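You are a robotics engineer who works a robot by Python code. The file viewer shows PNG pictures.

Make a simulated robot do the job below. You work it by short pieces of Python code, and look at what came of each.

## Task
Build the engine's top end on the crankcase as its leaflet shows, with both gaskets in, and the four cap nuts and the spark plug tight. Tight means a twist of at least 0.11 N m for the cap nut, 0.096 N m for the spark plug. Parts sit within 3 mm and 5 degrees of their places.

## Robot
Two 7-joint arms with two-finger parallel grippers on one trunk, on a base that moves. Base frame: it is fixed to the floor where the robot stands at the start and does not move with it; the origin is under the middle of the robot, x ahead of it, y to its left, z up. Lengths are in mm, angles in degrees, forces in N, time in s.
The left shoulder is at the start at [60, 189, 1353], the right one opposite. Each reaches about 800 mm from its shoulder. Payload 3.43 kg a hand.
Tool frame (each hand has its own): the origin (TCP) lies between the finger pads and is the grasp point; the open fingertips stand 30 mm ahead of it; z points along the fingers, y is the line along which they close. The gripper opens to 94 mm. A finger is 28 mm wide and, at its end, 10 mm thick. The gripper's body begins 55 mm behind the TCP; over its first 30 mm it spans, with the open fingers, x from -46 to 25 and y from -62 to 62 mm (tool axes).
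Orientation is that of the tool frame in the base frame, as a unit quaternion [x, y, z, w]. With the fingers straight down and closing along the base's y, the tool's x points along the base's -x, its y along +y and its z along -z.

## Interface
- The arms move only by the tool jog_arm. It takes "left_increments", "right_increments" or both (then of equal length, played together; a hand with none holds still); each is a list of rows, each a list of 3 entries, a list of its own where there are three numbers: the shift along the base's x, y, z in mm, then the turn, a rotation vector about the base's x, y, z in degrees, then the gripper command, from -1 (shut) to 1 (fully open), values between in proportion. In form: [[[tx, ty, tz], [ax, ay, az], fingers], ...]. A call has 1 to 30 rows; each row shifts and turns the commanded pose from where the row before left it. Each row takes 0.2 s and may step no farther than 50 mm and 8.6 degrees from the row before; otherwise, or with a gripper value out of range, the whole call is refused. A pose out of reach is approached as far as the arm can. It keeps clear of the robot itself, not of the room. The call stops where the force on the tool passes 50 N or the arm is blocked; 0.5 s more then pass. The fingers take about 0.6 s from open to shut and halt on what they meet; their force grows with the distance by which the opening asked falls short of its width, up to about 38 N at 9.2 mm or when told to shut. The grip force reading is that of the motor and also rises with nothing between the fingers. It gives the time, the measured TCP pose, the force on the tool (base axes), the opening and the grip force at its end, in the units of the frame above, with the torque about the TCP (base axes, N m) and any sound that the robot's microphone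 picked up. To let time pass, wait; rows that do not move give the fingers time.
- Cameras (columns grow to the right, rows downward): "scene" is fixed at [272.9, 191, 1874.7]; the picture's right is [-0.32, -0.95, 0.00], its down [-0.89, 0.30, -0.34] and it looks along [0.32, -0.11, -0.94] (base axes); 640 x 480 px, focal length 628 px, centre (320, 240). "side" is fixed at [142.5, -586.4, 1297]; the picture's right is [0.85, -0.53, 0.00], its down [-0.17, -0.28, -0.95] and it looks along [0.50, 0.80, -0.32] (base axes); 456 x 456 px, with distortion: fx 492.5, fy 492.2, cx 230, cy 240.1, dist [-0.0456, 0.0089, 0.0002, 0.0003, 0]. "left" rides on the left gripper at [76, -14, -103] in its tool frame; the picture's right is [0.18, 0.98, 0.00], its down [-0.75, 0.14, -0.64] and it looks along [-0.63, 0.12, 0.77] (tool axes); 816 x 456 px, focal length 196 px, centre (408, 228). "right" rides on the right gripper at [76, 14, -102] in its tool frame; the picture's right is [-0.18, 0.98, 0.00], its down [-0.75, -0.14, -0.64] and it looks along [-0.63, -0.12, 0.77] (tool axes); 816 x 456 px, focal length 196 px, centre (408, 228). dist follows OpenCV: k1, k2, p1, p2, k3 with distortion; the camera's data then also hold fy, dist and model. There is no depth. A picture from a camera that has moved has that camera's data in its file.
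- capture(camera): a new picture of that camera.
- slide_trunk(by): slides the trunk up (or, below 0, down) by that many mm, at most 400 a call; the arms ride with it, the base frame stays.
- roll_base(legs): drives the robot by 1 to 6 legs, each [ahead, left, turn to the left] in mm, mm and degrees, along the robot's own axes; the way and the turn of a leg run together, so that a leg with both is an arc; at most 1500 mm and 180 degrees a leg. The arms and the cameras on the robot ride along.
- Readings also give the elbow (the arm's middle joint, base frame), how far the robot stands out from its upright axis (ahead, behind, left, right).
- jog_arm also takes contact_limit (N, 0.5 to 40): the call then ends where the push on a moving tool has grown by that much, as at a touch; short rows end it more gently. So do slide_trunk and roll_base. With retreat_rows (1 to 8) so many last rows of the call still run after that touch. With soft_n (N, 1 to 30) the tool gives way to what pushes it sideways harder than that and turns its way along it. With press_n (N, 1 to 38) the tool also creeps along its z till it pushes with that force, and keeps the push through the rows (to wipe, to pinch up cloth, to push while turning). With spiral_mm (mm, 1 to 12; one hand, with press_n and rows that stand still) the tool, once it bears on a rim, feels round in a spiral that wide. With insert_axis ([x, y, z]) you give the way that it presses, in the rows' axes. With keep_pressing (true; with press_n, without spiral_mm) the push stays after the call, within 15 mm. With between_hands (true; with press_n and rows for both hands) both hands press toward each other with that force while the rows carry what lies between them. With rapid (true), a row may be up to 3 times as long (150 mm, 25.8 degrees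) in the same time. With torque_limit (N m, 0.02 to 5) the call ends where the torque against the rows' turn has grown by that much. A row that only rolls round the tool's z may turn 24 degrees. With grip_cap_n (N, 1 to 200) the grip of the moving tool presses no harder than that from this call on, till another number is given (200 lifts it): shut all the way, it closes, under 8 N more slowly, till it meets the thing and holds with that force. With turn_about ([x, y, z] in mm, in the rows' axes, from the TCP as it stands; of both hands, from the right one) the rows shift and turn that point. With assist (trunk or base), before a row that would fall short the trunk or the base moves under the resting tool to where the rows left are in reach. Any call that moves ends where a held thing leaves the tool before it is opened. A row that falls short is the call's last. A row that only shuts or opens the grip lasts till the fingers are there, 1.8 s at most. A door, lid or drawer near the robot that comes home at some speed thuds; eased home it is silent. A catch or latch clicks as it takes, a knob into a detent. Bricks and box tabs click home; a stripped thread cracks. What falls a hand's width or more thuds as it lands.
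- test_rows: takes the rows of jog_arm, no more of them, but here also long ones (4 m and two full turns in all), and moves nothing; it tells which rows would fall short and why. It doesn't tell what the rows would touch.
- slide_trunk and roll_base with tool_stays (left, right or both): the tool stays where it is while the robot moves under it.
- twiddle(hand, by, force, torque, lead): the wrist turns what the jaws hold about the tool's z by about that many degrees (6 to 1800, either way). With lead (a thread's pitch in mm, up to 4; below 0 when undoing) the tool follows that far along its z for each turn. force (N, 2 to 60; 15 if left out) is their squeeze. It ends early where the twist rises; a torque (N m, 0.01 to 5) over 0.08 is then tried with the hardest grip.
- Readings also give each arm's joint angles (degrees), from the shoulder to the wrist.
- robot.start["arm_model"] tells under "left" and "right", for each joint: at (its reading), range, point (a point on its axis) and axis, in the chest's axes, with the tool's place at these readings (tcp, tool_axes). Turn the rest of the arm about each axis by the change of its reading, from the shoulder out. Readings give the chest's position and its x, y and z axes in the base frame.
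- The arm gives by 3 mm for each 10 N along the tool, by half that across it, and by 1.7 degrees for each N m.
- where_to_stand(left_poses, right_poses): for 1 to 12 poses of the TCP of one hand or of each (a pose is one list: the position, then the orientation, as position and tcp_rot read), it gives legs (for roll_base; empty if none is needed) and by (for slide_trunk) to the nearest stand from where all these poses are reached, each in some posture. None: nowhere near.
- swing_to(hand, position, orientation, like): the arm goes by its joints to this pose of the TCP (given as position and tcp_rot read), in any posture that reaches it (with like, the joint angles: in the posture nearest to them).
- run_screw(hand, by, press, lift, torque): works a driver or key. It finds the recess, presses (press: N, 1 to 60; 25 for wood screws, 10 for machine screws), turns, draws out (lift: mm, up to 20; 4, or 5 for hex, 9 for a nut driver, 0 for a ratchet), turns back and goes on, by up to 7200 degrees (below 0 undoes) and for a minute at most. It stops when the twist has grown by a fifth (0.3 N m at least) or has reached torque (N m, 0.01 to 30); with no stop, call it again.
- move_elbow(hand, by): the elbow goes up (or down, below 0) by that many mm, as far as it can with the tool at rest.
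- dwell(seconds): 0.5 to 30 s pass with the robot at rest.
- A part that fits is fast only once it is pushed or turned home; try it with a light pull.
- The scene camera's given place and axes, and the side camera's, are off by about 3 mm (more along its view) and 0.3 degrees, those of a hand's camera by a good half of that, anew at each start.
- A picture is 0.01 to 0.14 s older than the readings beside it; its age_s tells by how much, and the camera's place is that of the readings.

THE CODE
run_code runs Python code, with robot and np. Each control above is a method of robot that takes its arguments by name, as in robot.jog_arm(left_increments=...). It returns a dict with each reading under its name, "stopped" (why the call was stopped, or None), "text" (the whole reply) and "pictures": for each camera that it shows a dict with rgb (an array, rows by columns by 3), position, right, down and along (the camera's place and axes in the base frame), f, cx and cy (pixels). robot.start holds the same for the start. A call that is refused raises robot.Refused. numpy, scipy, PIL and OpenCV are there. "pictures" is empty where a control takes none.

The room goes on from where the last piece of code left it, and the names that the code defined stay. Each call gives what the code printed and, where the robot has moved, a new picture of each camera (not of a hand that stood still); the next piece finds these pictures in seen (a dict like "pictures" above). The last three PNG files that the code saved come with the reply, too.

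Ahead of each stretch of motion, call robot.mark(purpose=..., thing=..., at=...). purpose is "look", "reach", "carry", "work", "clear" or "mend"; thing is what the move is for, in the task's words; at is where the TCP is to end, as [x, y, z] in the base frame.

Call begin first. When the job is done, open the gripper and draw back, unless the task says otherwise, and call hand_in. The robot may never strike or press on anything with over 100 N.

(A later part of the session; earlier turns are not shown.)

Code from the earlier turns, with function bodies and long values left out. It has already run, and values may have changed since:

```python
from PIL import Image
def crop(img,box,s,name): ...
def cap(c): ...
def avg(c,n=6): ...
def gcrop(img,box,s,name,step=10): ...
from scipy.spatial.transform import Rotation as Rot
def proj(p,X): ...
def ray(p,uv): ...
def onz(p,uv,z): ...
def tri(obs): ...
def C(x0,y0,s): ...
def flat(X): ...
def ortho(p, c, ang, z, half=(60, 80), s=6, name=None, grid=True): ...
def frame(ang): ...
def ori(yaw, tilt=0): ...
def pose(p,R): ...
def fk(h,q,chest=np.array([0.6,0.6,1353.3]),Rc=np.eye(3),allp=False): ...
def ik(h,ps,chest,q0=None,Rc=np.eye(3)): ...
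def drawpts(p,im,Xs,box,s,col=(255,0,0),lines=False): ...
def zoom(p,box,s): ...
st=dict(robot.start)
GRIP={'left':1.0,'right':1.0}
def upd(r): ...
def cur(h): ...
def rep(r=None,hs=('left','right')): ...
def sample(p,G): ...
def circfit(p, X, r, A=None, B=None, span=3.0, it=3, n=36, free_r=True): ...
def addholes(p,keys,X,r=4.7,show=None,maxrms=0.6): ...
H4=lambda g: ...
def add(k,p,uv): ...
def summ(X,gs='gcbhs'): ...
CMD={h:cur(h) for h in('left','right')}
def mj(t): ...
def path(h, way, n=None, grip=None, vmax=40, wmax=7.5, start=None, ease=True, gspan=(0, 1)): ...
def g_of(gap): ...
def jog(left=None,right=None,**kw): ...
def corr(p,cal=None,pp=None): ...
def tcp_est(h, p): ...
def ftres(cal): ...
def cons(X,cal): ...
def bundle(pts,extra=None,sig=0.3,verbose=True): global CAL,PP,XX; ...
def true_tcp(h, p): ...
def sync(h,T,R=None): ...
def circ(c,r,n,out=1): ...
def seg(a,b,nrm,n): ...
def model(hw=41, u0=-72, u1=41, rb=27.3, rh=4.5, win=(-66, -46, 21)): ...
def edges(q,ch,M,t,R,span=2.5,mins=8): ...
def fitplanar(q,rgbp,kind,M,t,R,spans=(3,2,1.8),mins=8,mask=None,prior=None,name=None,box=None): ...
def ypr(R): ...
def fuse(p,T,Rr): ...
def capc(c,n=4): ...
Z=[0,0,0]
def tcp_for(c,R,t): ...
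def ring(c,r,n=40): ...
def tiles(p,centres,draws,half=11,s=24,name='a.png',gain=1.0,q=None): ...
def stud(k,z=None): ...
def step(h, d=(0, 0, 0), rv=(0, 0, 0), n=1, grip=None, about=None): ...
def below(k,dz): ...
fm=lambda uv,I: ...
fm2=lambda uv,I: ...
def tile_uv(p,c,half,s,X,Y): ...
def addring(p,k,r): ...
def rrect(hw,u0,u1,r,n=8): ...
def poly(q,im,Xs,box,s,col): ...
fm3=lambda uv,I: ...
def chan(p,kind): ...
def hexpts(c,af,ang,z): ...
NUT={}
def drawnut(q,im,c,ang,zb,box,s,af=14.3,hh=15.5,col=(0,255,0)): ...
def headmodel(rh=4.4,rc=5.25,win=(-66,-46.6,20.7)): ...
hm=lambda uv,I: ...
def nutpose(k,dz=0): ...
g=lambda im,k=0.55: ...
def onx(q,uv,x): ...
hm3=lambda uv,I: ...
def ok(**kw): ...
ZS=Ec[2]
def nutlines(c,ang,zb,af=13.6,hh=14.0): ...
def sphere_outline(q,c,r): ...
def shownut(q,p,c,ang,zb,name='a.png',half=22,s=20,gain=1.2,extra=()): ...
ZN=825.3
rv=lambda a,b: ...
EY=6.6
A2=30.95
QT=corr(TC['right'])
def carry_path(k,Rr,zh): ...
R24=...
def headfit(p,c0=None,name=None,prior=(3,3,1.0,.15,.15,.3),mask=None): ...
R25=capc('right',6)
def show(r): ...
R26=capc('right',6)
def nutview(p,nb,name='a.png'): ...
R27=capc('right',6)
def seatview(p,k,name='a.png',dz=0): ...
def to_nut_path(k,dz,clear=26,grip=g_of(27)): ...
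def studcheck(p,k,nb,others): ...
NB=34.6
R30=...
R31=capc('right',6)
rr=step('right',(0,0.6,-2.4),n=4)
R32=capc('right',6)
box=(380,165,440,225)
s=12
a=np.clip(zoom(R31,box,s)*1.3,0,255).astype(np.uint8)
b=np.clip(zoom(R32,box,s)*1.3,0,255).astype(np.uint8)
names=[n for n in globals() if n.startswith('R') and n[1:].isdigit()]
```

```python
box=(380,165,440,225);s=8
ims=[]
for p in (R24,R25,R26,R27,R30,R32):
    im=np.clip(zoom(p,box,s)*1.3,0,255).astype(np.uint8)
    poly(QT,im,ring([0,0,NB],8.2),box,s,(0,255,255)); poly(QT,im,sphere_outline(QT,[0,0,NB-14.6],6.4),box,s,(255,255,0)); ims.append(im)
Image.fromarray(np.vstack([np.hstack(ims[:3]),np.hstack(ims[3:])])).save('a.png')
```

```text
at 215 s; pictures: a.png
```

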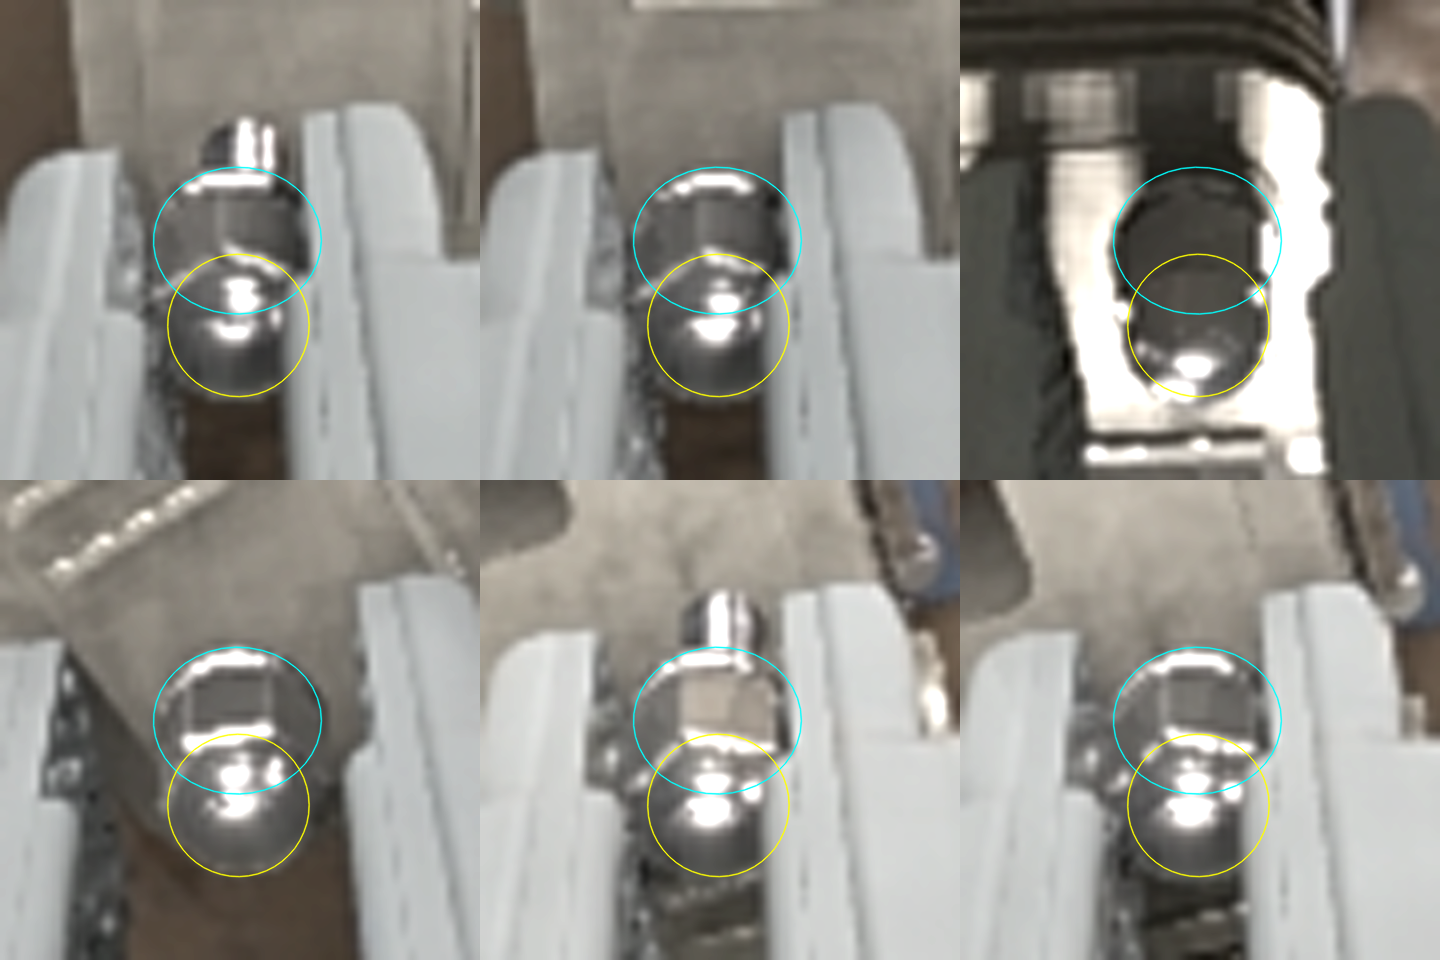

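```python
gcrop(R24['rgb'],(320,60,520,260),5,'a.png')
gcrop(R27['rgb'],(320,60,520,260),5,'b.png')
sc=capc('scene',6); gcrop(sc['rgb'],(245,220,365,340),8,'c.png')
```

```text
at 215 s; pictures: a.png, b.png, c.png
```

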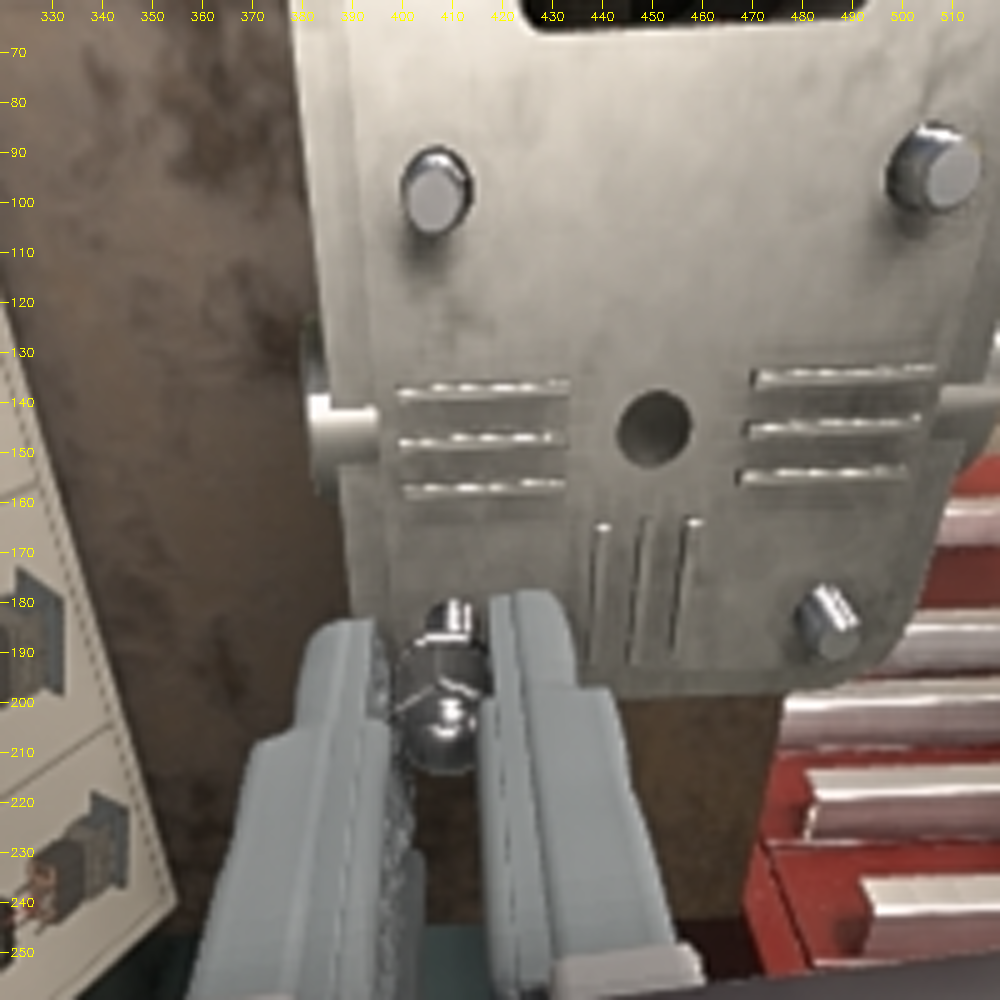

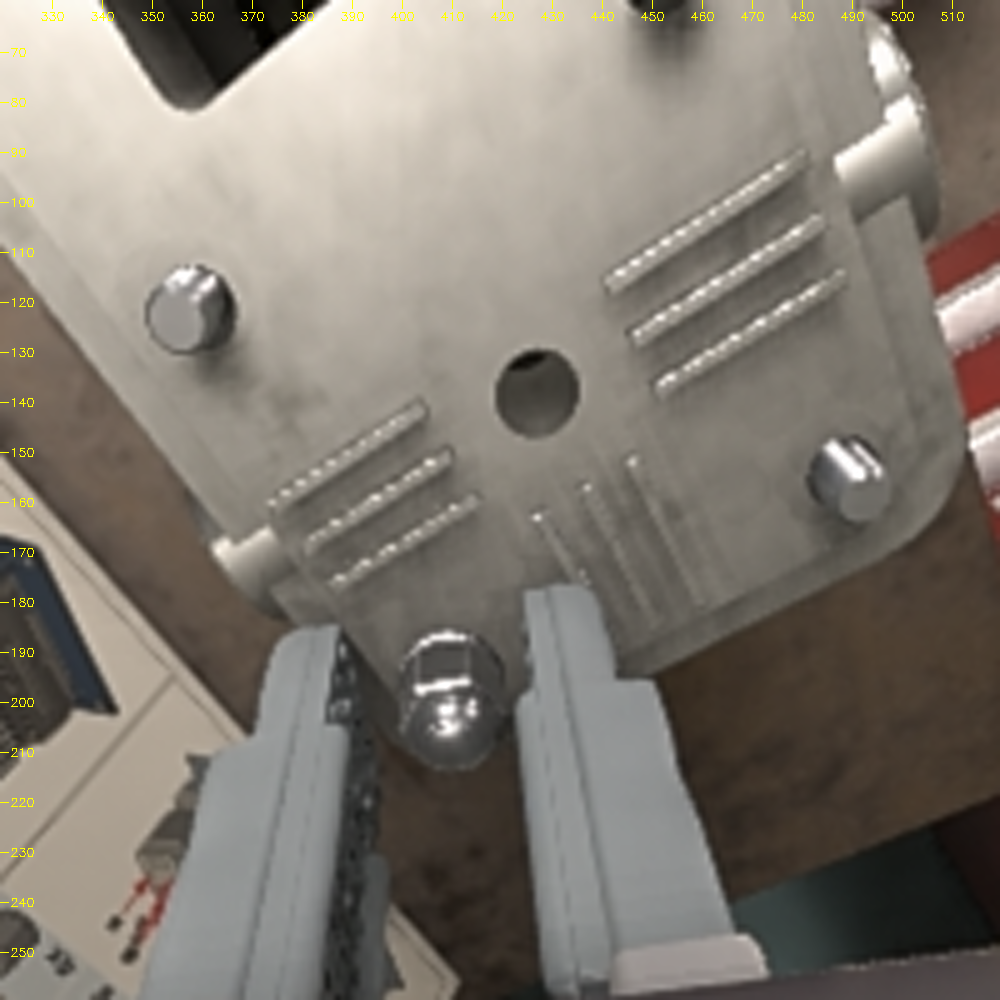

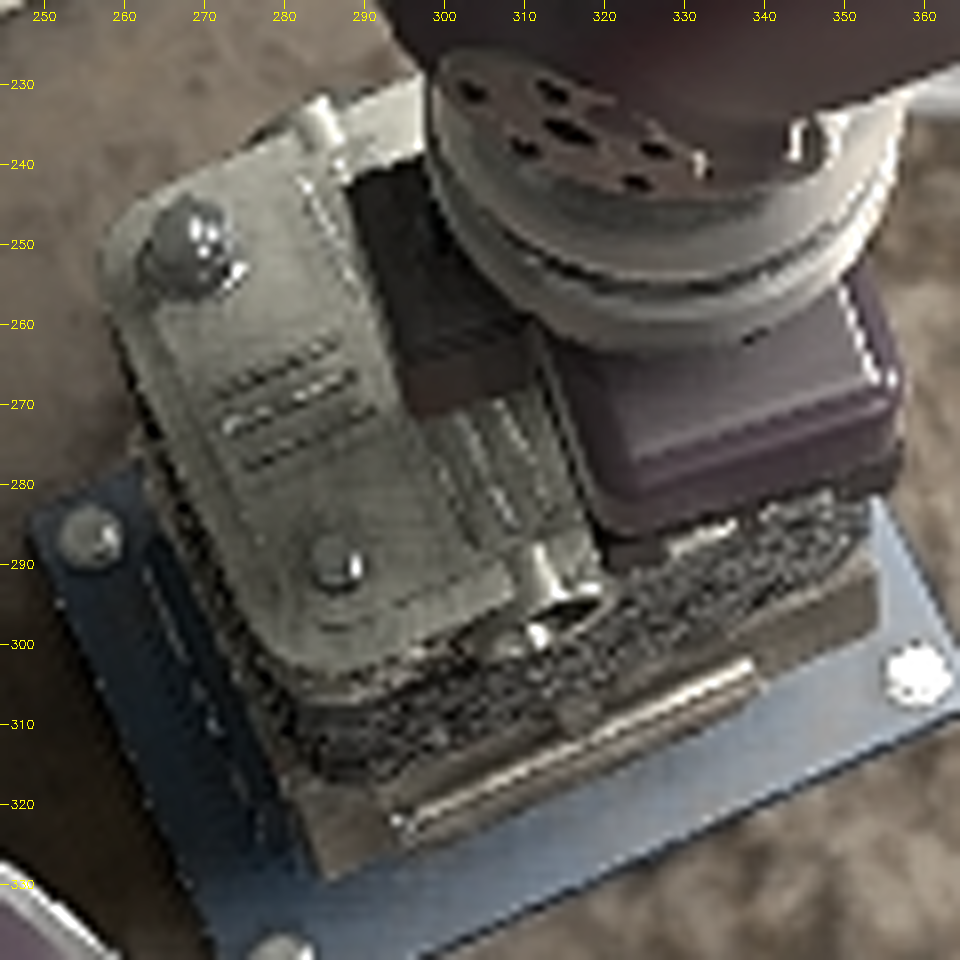

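```python
robot.mark(purpose='work',thing='second cap nut',at=[513,108.4,1059])
r=jog(right=step('right',(0.4,0.5,0),n=1))
r=upd(robot.twiddle(hand='right',by=1800,lead=1.0,torque=0.15)); show(r); sync('right',*cur('right')); GRIP['right']=g_of(st['right_finger_gap'])
R33=capc('right',6); print(true_tcp('right',R33)[0]); seatview(R33,'nearR')
```

```text
right cmd [ 513.5  108.3 1061.7] meas-cmd [-0.4 -0.5  0. ] [-0.08  0.08 -0.  ]
stopped: None | sound: {}
right [ 513.1  107.8 1061.7] yaw 89.84 z [0.0014, -0.0014, -1.0] F [-2.7, 0.3, -0.4] T [0.12, 0.01, -0.03] gap 15.3 23.3 q [-49.9, 20.8, 35.8, 96.7, -0.2, 26.7, -39.8]
right joints allow a turn about the tool's z of: [210.0, -130.0]
time_s: 280.4
right_position: [512.9, 107.3, 1056.3]
right_tcp_rot: [0.772, 0.635, -0.004, -0.003]
right_wrist_force: [0.5, -0.2, 0.2]
right_mean force: [0.38, 0.24, -0.18]
right_ft_torque: [-0.04, -0.01, -0.03]
right_finger_gap: 25.4
right_finger_force: 0.1
right_joint angles: [-49.4, 21.8, 35.2, 97.0, 1.1, 26.3, 149.6]
chest position: [221.3, 22.0, 1285.7]
fingers rolled: 1270.0
strokes: 8
[ 512.76  107.4  1056.73]
fit n 39 rms px 0.27 bias -0.30 groups [-0.23, None, None, None, None, -0.08, 0.01, -0.22, None]
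at 280 s; pictures: scene, right, side, a.png
```

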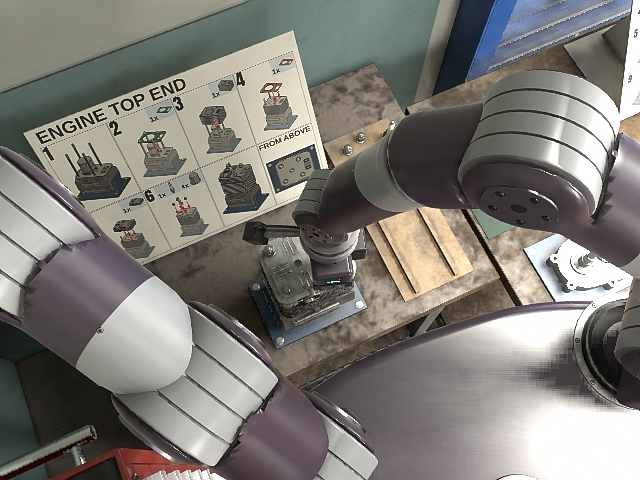

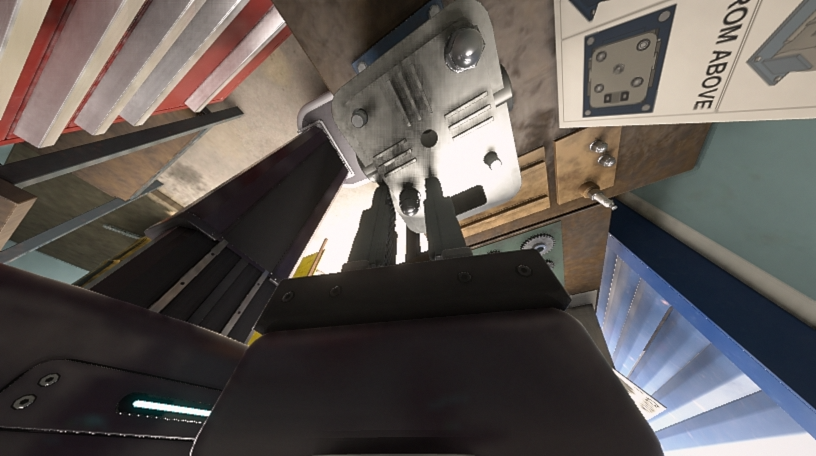

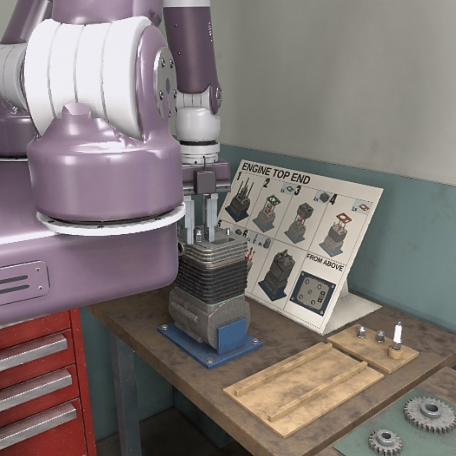

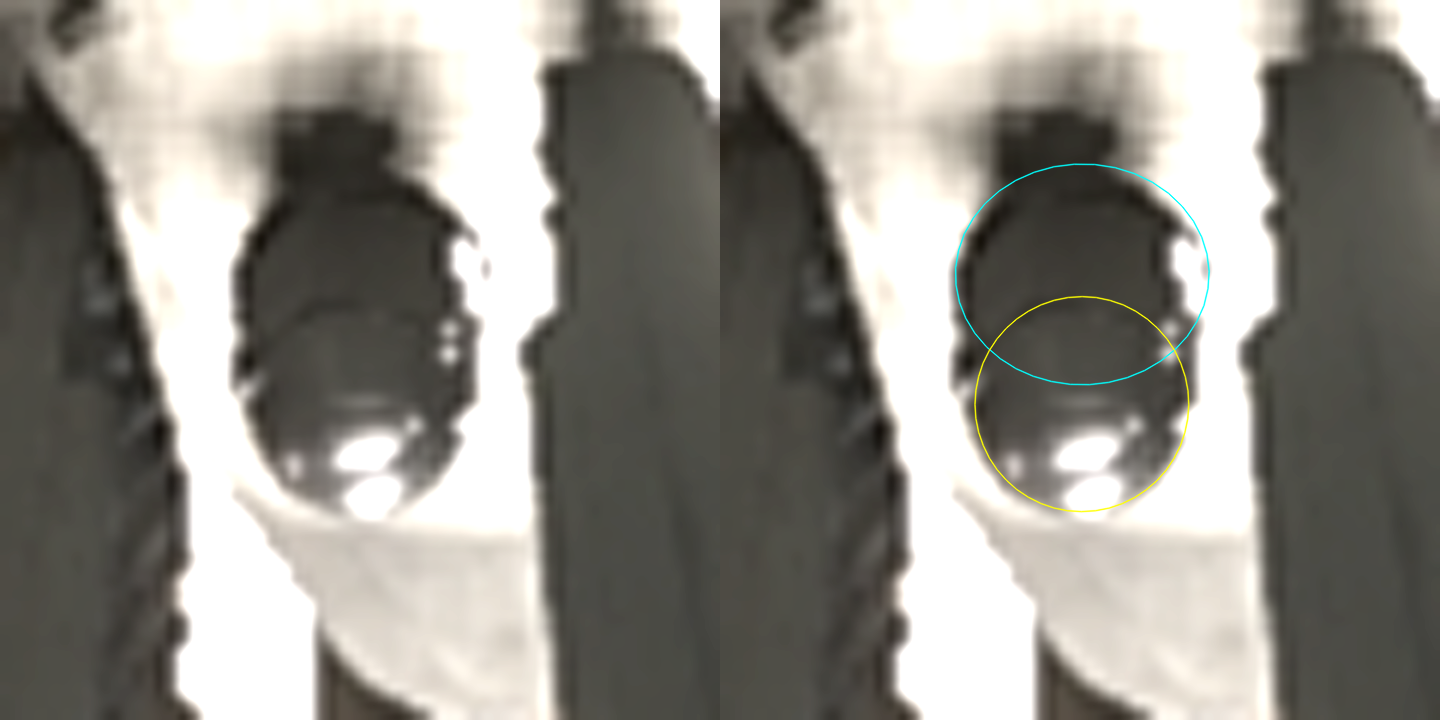

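```python
print(r['stopped'], [k for k in r if not k.startswith(('left','right'))])
r=jog(right=step('right',(0.2,0.5,3.0),n=1))
r=upd(robot.twiddle(hand='right',by=720,lead=0.8,torque=0.15)); show(r); print(r['stopped']); sync('right',*cur('right')); GRIP['right']=g_of(st['right_finger_gap'])
R34=capc('right',6); print(true_tcp('right',R34)[0]); seatview(R34,'nearR')
```

```text
None ['stopped', 'text', 'time_s', 'trunk travel left (down, up)', 'robot x, y, heading', 'stands out', 'chest position', 'chest axes', 'fingers rolled', 'strokes', 'pictures']
right cmd [ 513.1  107.8 1059.3] meas-cmd [ 0.1 -0.8  1.1] [ 0.07 -0.09 -0.  ]
stopped: None | sound: {}
right [ 513.2  107.  1060.4] yaw -101.12 z [-0.0084, 0.0008, -1.0] F [-0.3, 0.2, 0.3] T [0.01, 0.04, 0.02] gap 25.4 0.0 q [-49.5, 21.5, 34.9, 97.1, 1.1, 26.7, 149.6]
right joints allow a turn about the tool's z of: [20.0, -320.0]
time_s: 303.0
right_position: [511.9, 107.7, 1059.7]
right_tcp_rot: [0.773, 0.635, -0.003, -0.001]
right_wrist_force: [0.8, -0.4, -0.5]
right_mean force: [-0.09, 0.15, -0.33]
right_ft_torque: [-0.02, 0.01, 0.02]
right_finger_gap: 25.1
right_finger_force: 0.1
right_joint angles: [-49.5, 21.7, 34.8, 97.1, 0.6, 26.6, 150.1]
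chest position: [221.3, 22.0, 1285.7]
fingers rolled: 170.0
strokes: 3
stopped: the twist at the wrist rose to the torque asked for
the twist at the wrist rose to the torque asked for
[ 512.5   107.64 1059.51]
fit n 39 rms px 0.19 bias -0.24 groups [-0.18, None, None, None, None, -0.08, 0.02, -0.17, None]
at 303 s; pictures: scene, side, a.png
```

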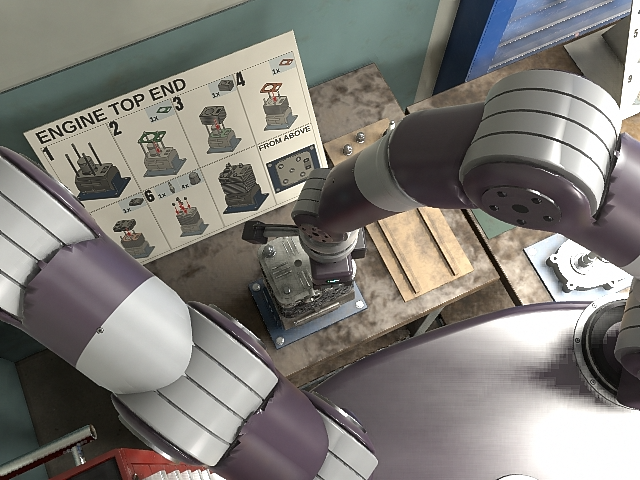

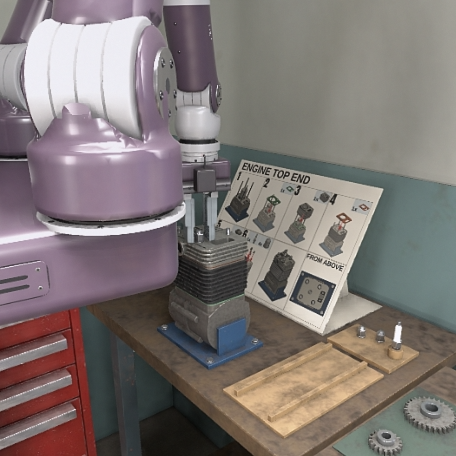

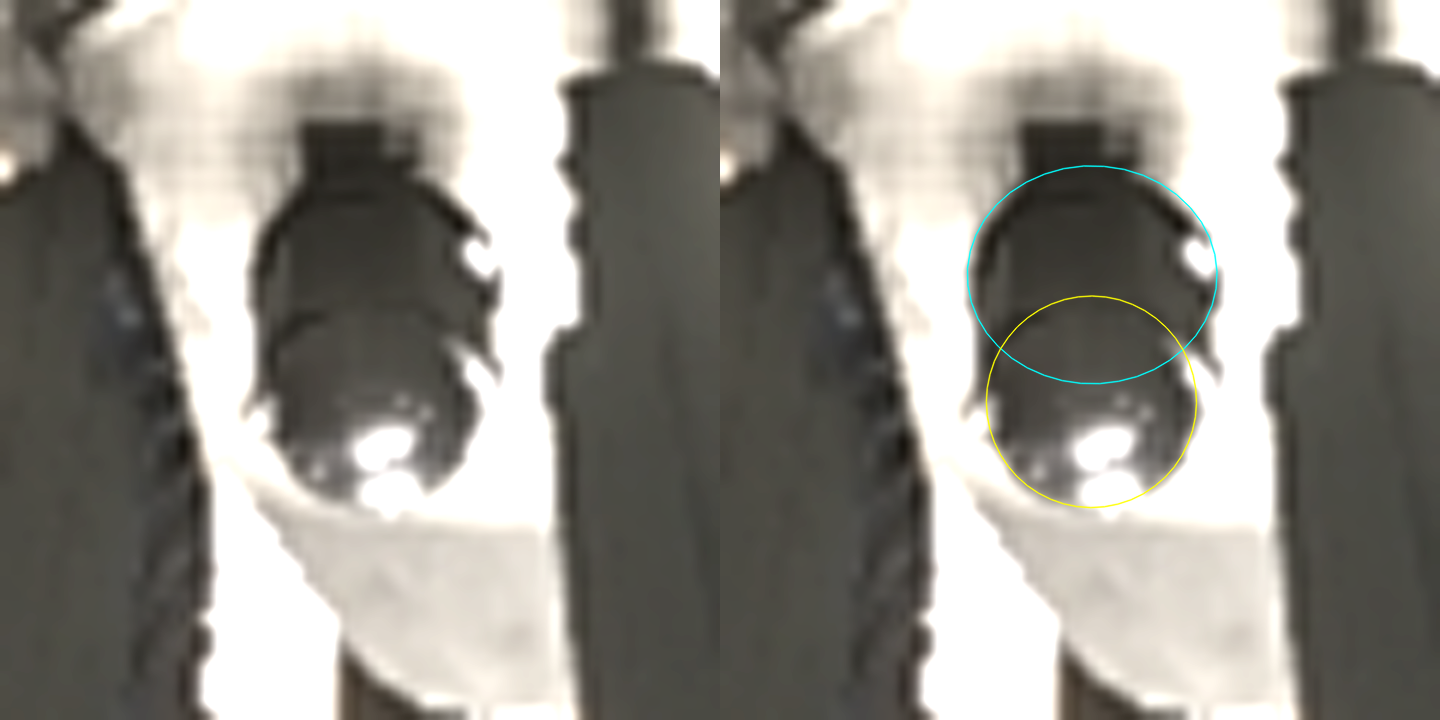

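```python
def yaw_of(R): 
    y=R.apply([0,1,0]); return np.degrees(np.arctan2(-y[0],y[1]))
def to_part_path(k,zt,grip,clear=1088):
    # from the engine to a part on the board, unwinding the wrist along the way
    p0,R0_=CMD['right']; pn,Rn=nutpose(k); pn[2]=zt
    y0=yaw_of(R0_); y1=yaw_of(Rn)
    if y0>y1+60: y0-=360
    up=np.array([p0[0],p0[1],clear]); over=pn+[-10,-4,0]; over[2]=max(pn[2]+25,965)
    m1=up+(pn-up)*0.22; m1[2]=clear+2; m1[1]=min(m1[1],70)
    m2=up+(pn-up)*0.58; m2[2]=clear-25; m2[1]=min(m2[1],5)
    fr=[0.12,0.42,0.74,0.96]
    way=[(P,ori(y0+(y1-y0)*f)) for P,f in zip((up,m1,m2,over),fr)]+[(pn,Rn)]
    return pn,Rn,path('right',way,vmax=38,wmax=8.0,grip=grip,gspan=(0.3,0.6))
print(yaw_of(CMD['right'][1]), nutpose('n3'), yaw_of(nutpose('n3')[1]))
pn,Rn,rr=to_part_path('n3',ZN+34.5+22,g_of(27))
print(len(rr))
p,R=CMD['right']
for w in rr:
    p=p+np.array(w[0]); R=Rot.from_rotvec(np.radians(w[1]))*R; print(p.round(0),round(yaw_of(R)), (p+R.apply([76,14,-102])).round(0))
ok(right_increments=rr[:30])
```

```text
-101.19603344270303 (array([797.86, -54.14, 857.8 ]), Rotation.from_matrix(array([[ 0.09, -1.  ,  0.  ],
                            [-1.  , -0.09,  0.  ],
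                            [-0.  ,  0.  , -1.  ]]))) 95.0
27
[ 512.  108. 1064.] -98 [ 537.  181. 1166.]
[ 512.  108. 1073.] -93 [ 530.  183. 1175.]
[ 512.  108. 1084.] -85 [ 519.  185. 1186.]
[ 512.  108. 1088.] -76 [ 508.  185. 1190.]
[ 515.  106. 1089.] -68 [ 499.  182. 1191.]
[ 521.  102. 1089.] -60 [ 495.  175. 1191.]
[ 529.   97. 1089.] -52 [ 493.  166. 1191.]
[ 540.   91. 1090.] -44 [ 495.  153. 1192.]
[ 552.   84. 1090.] -35 [ 498.  139. 1192.]
[ 564.   77. 1090.] -27 [ 502.  124. 1192.]
[ 575.   70. 1090.] -19 [ 507.  108. 1192.]
[ 586.   63. 1089.] -11 [ 514.   91. 1191.]
[ 597.   56. 1088.] -2 [ 522.   73. 1190.]
[ 610.   48. 1085.] 6 [ 533.   54. 1187.]
[ 623.   39. 1082.] 14 [ 546.   34. 1184.]
[ 637.   30. 1077.] 22 [ 562.   14. 1179.]
[ 652.   21. 1072.] 31 [ 579.   -6. 1174.]
[ 668.   11. 1067.] 39 [ 600.  -26. 1169.]
[ 685.    1. 1060.] 47 [ 623.  -45. 1162.]
[ 707.  -13. 1049.] 55 [ 653.  -68. 1151.]
[ 733.  -29. 1032.] 64 [ 687.  -91. 1134.]
[ 758.  -44. 1011.] 72 [ 721. -112. 1113.]
[778. -55. 987.] 80 [ 751. -127. 1089.]
[789. -58. 961.] 88 [ 772. -134. 1063.]
[795. -58. 925.] 91 [ 783. -134. 1027.]
[798. -56. 897.] 94 [ 789. -132.  999.]
[798. -54. 882.] 95 [ 791. -131.  984.]
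every row is in reach
at 303 s; pictures: scene, side
```

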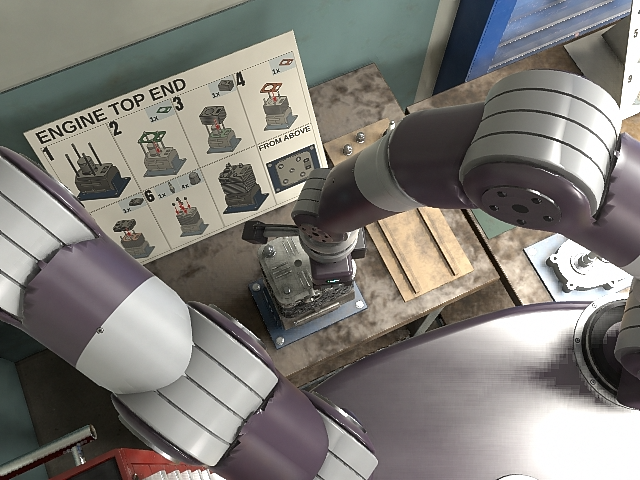

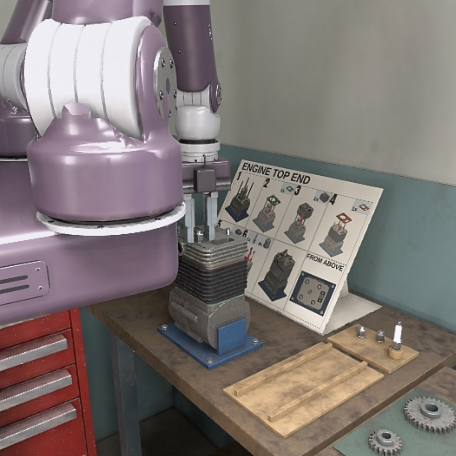

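```python
robot.mark(purpose='reach',thing='third cap nut',at=[797.9,-54.1,859.8])
r=jog(right=rr)
R35=capc('right',8); print(true_tcp('right',R35)[0]); print(NUT['n3'])
shownut(corr(R35),R35,NUT['n3'],NUT['n3'][2],ZN,s=16)
```

```text
right cmd [797.86 -54.14 881.8 ] meas-cmd [ 3.14  1.64 -0.2 ] [-0.41  0.06 -0.06]
stopped: None | sound: {}
right [801.  -52.5 881.6] yaw 94.94 z [-0.0011, -0.0071, -1.0] F [-0.4, 0.7, -0.6] T [0.01, 0.01, -0.03] gap 26.5 0.1 q [-12.7, 84.8, 11.3, 37.3, -0.5, 46.5, -82.0]
right joints allow a turn about the tool's z of: [250.0, -90.0]
[800.95 -52.54 882.07]
[797.86 -54.14  34.99  13.75 839.75]
at 309 s; pictures: scene, right, side, a.png
```

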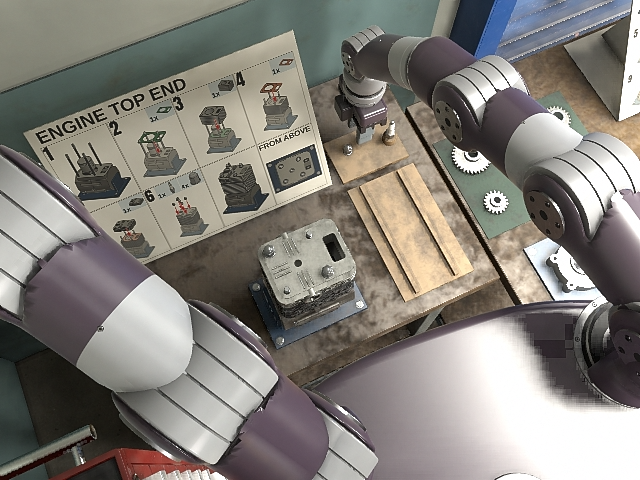

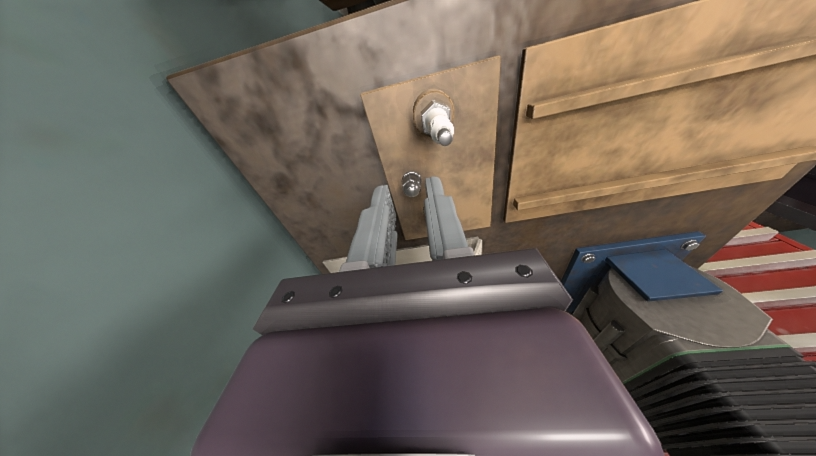

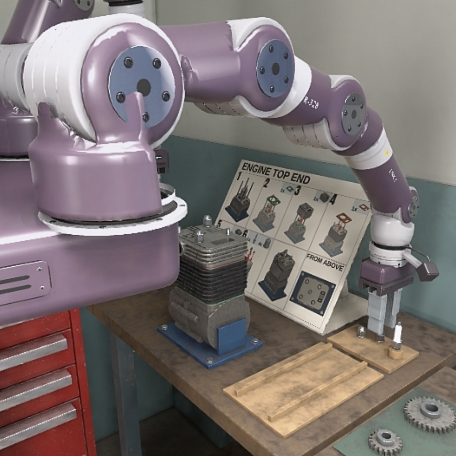

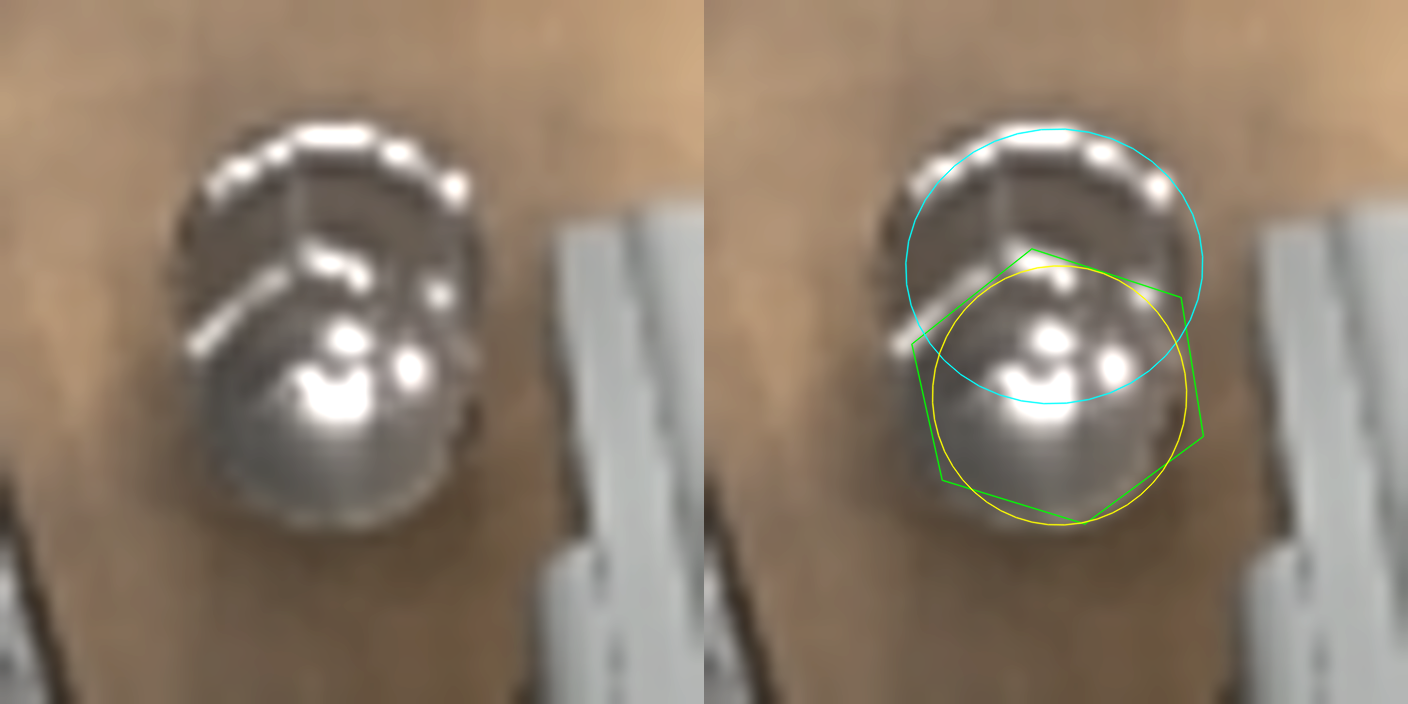

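```python
Tt,Rt=true_tcp('right',R35)
d=np.array([799.0,-54.3,859.6])-Tt; print(d)
rr=step('right',(d[0],d[1],-6),(0.3,0,0))+step('right',(0,0,d[2]+6),n=4)
if ok(right_increments=rr):
    r=jog(right=rr,contact_limit=5)
    R36=capc('right',6); print(true_tcp('right',R36)[0]); nutview(R36,34.5)
```

```text
[ -1.95  -1.76 -22.47]
every row is in reach
right cmd [795.91 -55.9  859.33] meas-cmd [0.29 0.4  1.37] [-0.22 -0.08 -0.06]
stopped: None | sound: {}
right [796.2 -55.5 860.7] yaw 94.94 z [0.0014, 0.0015, -1.0] F [-0.6, -0.1, -0.7] T [0.02, 0.02, 0.02] gap 26.5 0.0 q [-12.3, 88.5, 10.7, 35.2, 0.0, 45.3, -82.7]
right joints allow a turn about the tool's z of: [250.0, -90.0]
[795.81 -55.54 860.18]
at 310 s; pictures: scene, right, side, a.png
```

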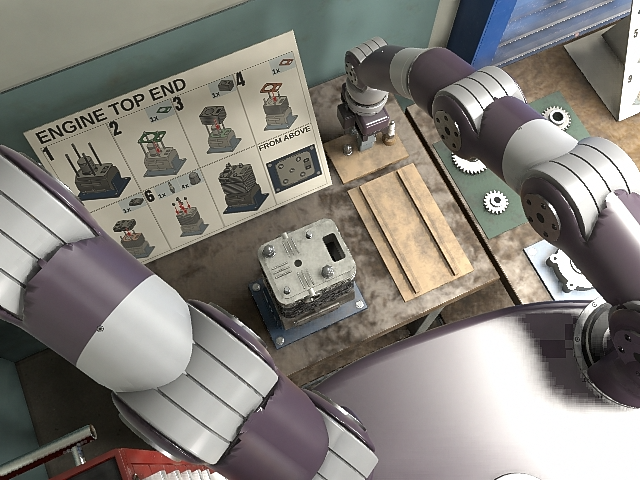

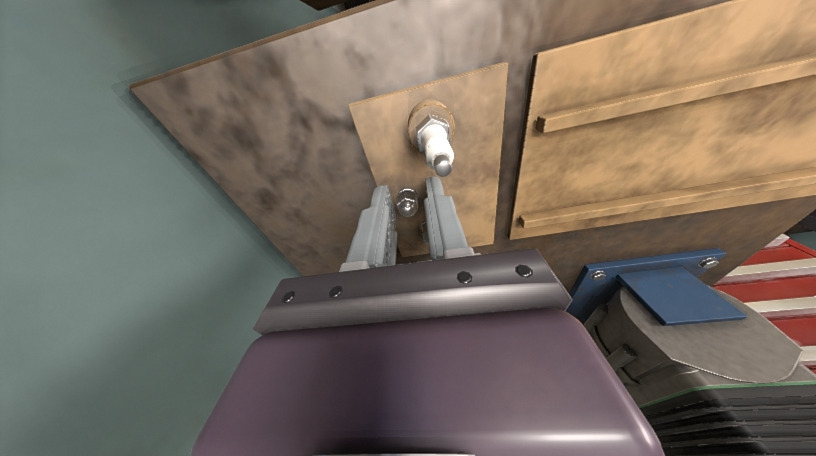

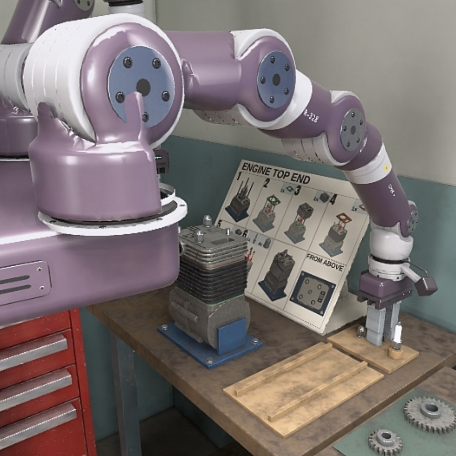

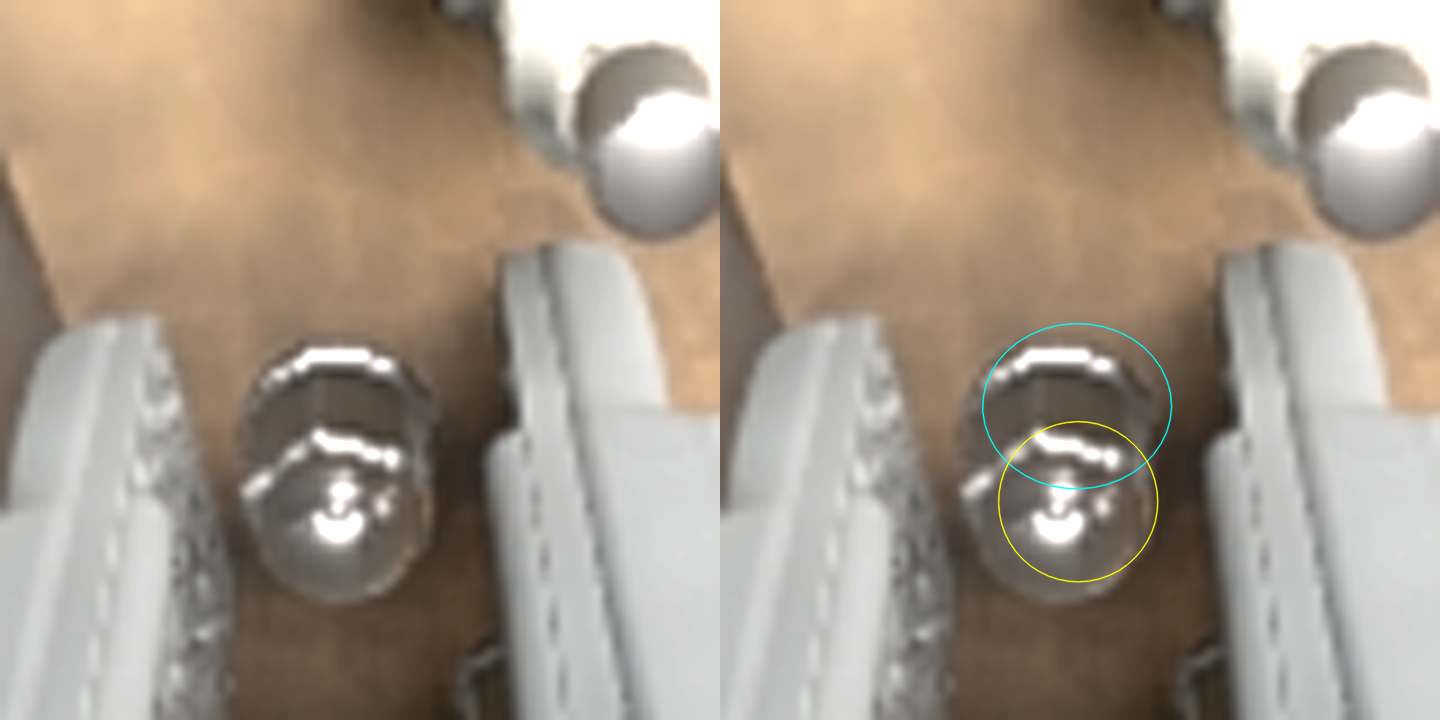

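```python
q=corr(R36); Tt,Rt=true_tcp('right',R36)
u0=proj(QT,[0,0,34.5-14.6])[0]; 
c=onz(q,u0+np.array([-20,20])/9,ZN+14.6); d=np.ravel(c)-(Tt+Rt.apply([0,0,20])); print(c,d)
r=jog(right=step('right',(d[0],d[1],-0.3),n=1)+[[Z,Z,GRIP['right']]])
r=jog(right=[[Z,Z,-1.0]],grip_cap_n=25)
R37=capc('right',6); print(true_tcp('right',R37)[0]); nutview(R37,34.5)
```

```text
[797.67 -53.49 839.9 ] [ 1.83  2.02 -0.28]
right cmd [797.74 -53.88 859.03] meas-cmd [ 2.06 -0.32 -1.23] [-0.29 -0.16 -0.06]
stopped: None | sound: {}
right [799.8 -54.2 857.8] yaw 94.94 z [0.0028, 0.0001, -1.0] F [-0.6, -0.3, -0.1] T [0.03, 0.02, 0.01] gap 26.5 0.2 q [-12.4, 89.9, 9.6, 33.9, 0.0, 46.3, -82.5]
right joints allow a turn about the tool's z of: [250.0, -90.0]
right cmd [797.74 -53.88 859.03] meas-cmd [ 1.76 -0.12 -1.03] [-0.22 -0.08 -0.06]
stopped: None | sound: {}
right [799.5 -54.  858. ] yaw 94.94 z [0.0014, 0.0015, -1.0] F [0.3, -0.2, 0.0] T [0.01, 0.01, -0.02] gap 15.2 22.8 q [-12.4, 89.8, 9.7, 34.0, 0.2, 46.3, -82.7]
right joints allow a turn about the tool's z of: [250.0, -90.0]
[798.81 -53.27 858.63]
at 312 s; pictures: scene, right, side, a.png
```

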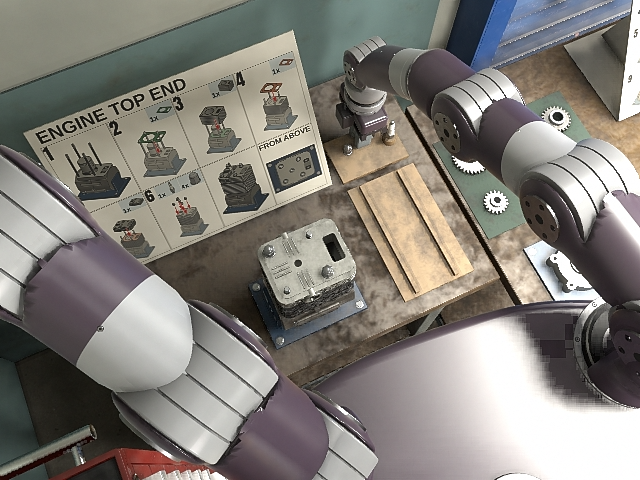

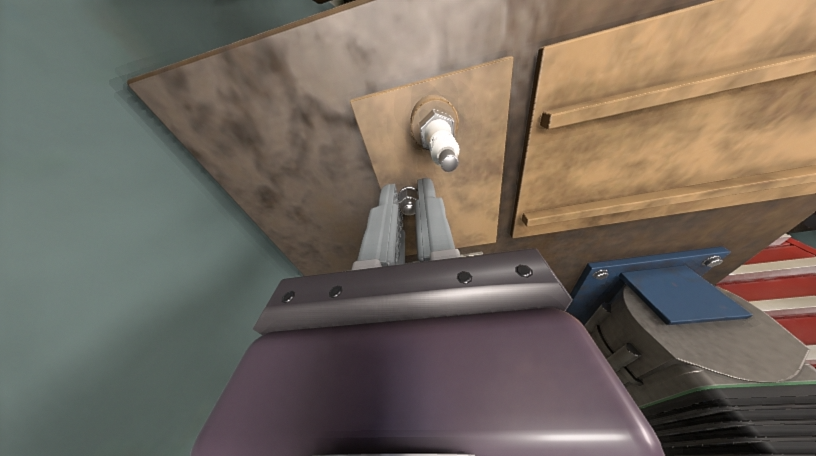

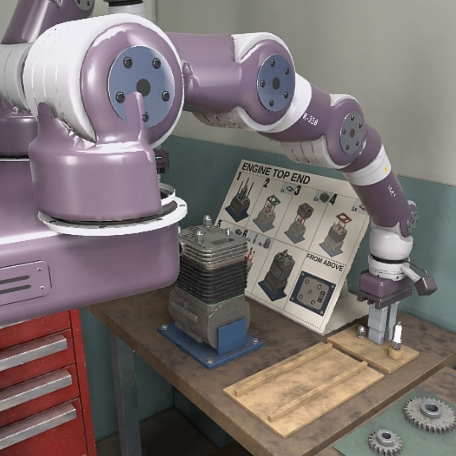

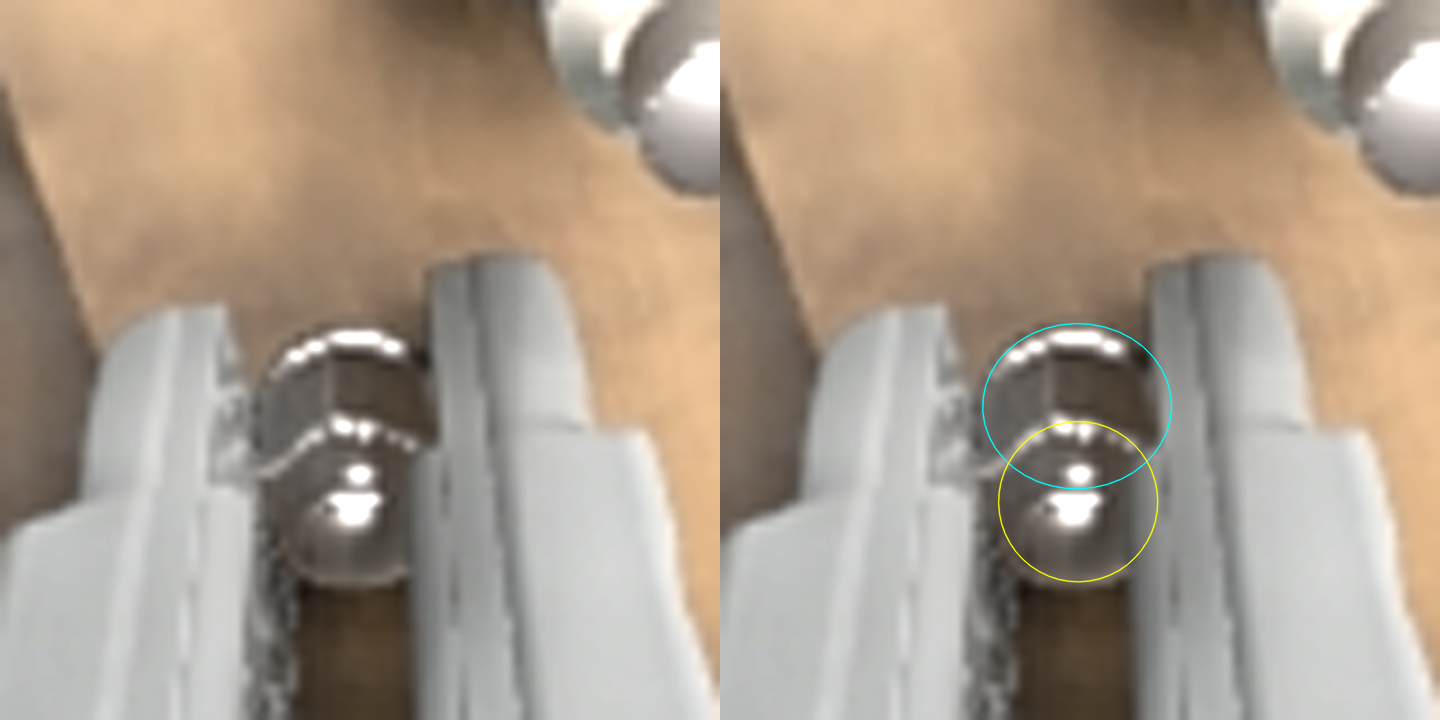

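```python
NB=34.2
tgt,rr=carry_path('farR',ori(97),ZS+8+NB)
print(len(rr))
if ok(right_increments=rr):
    robot.mark(purpose='carry',thing='third cap nut',at=[float(tgt[0]),float(tgt[1]),1062])
    r=jog(right=rr+[[Z,Z,-1.0]])
    R38=capc('right',8); studcheck(R38,'farR',NB,['nearL'])
```

```text
13
every row is in reach
right cmd [ 574.11  115.05 1077.19] meas-cmd [-0.71  1.15 -0.09] [-0.32 -0.02 -0.19]
stopped: None | sound: {}
right [ 573.4  116.2 1077.1] yaw 96.81 z [0.0003, -0.0056, -1.0] F [0.5, 0.3, 0.0] T [0.01, -0.01, 0.01] gap 15.2 22.8 q [-44.0, 26.9, 30.6, 87.3, -0.4, 35.2, -52.6]
right joints allow a turn about the tool's z of: [220.0, -120.0]
tcp [ 573.34  115.39 1076.8 ] nut base [ 573.35  115.2  1042.6 ] stud [ 574.11  115.05 1034.99]
fit n 48 rms px 0.47 bias -0.08 groups [0.02, None, None, None, None, -0.06, -0.16, -0.23, -0.15]
head [ 537.99  143.01 1023.15] yaw 6.85 normal [0.02 0.21]
at 315 s; pictures: scene, right, side, a.png, b.png
```

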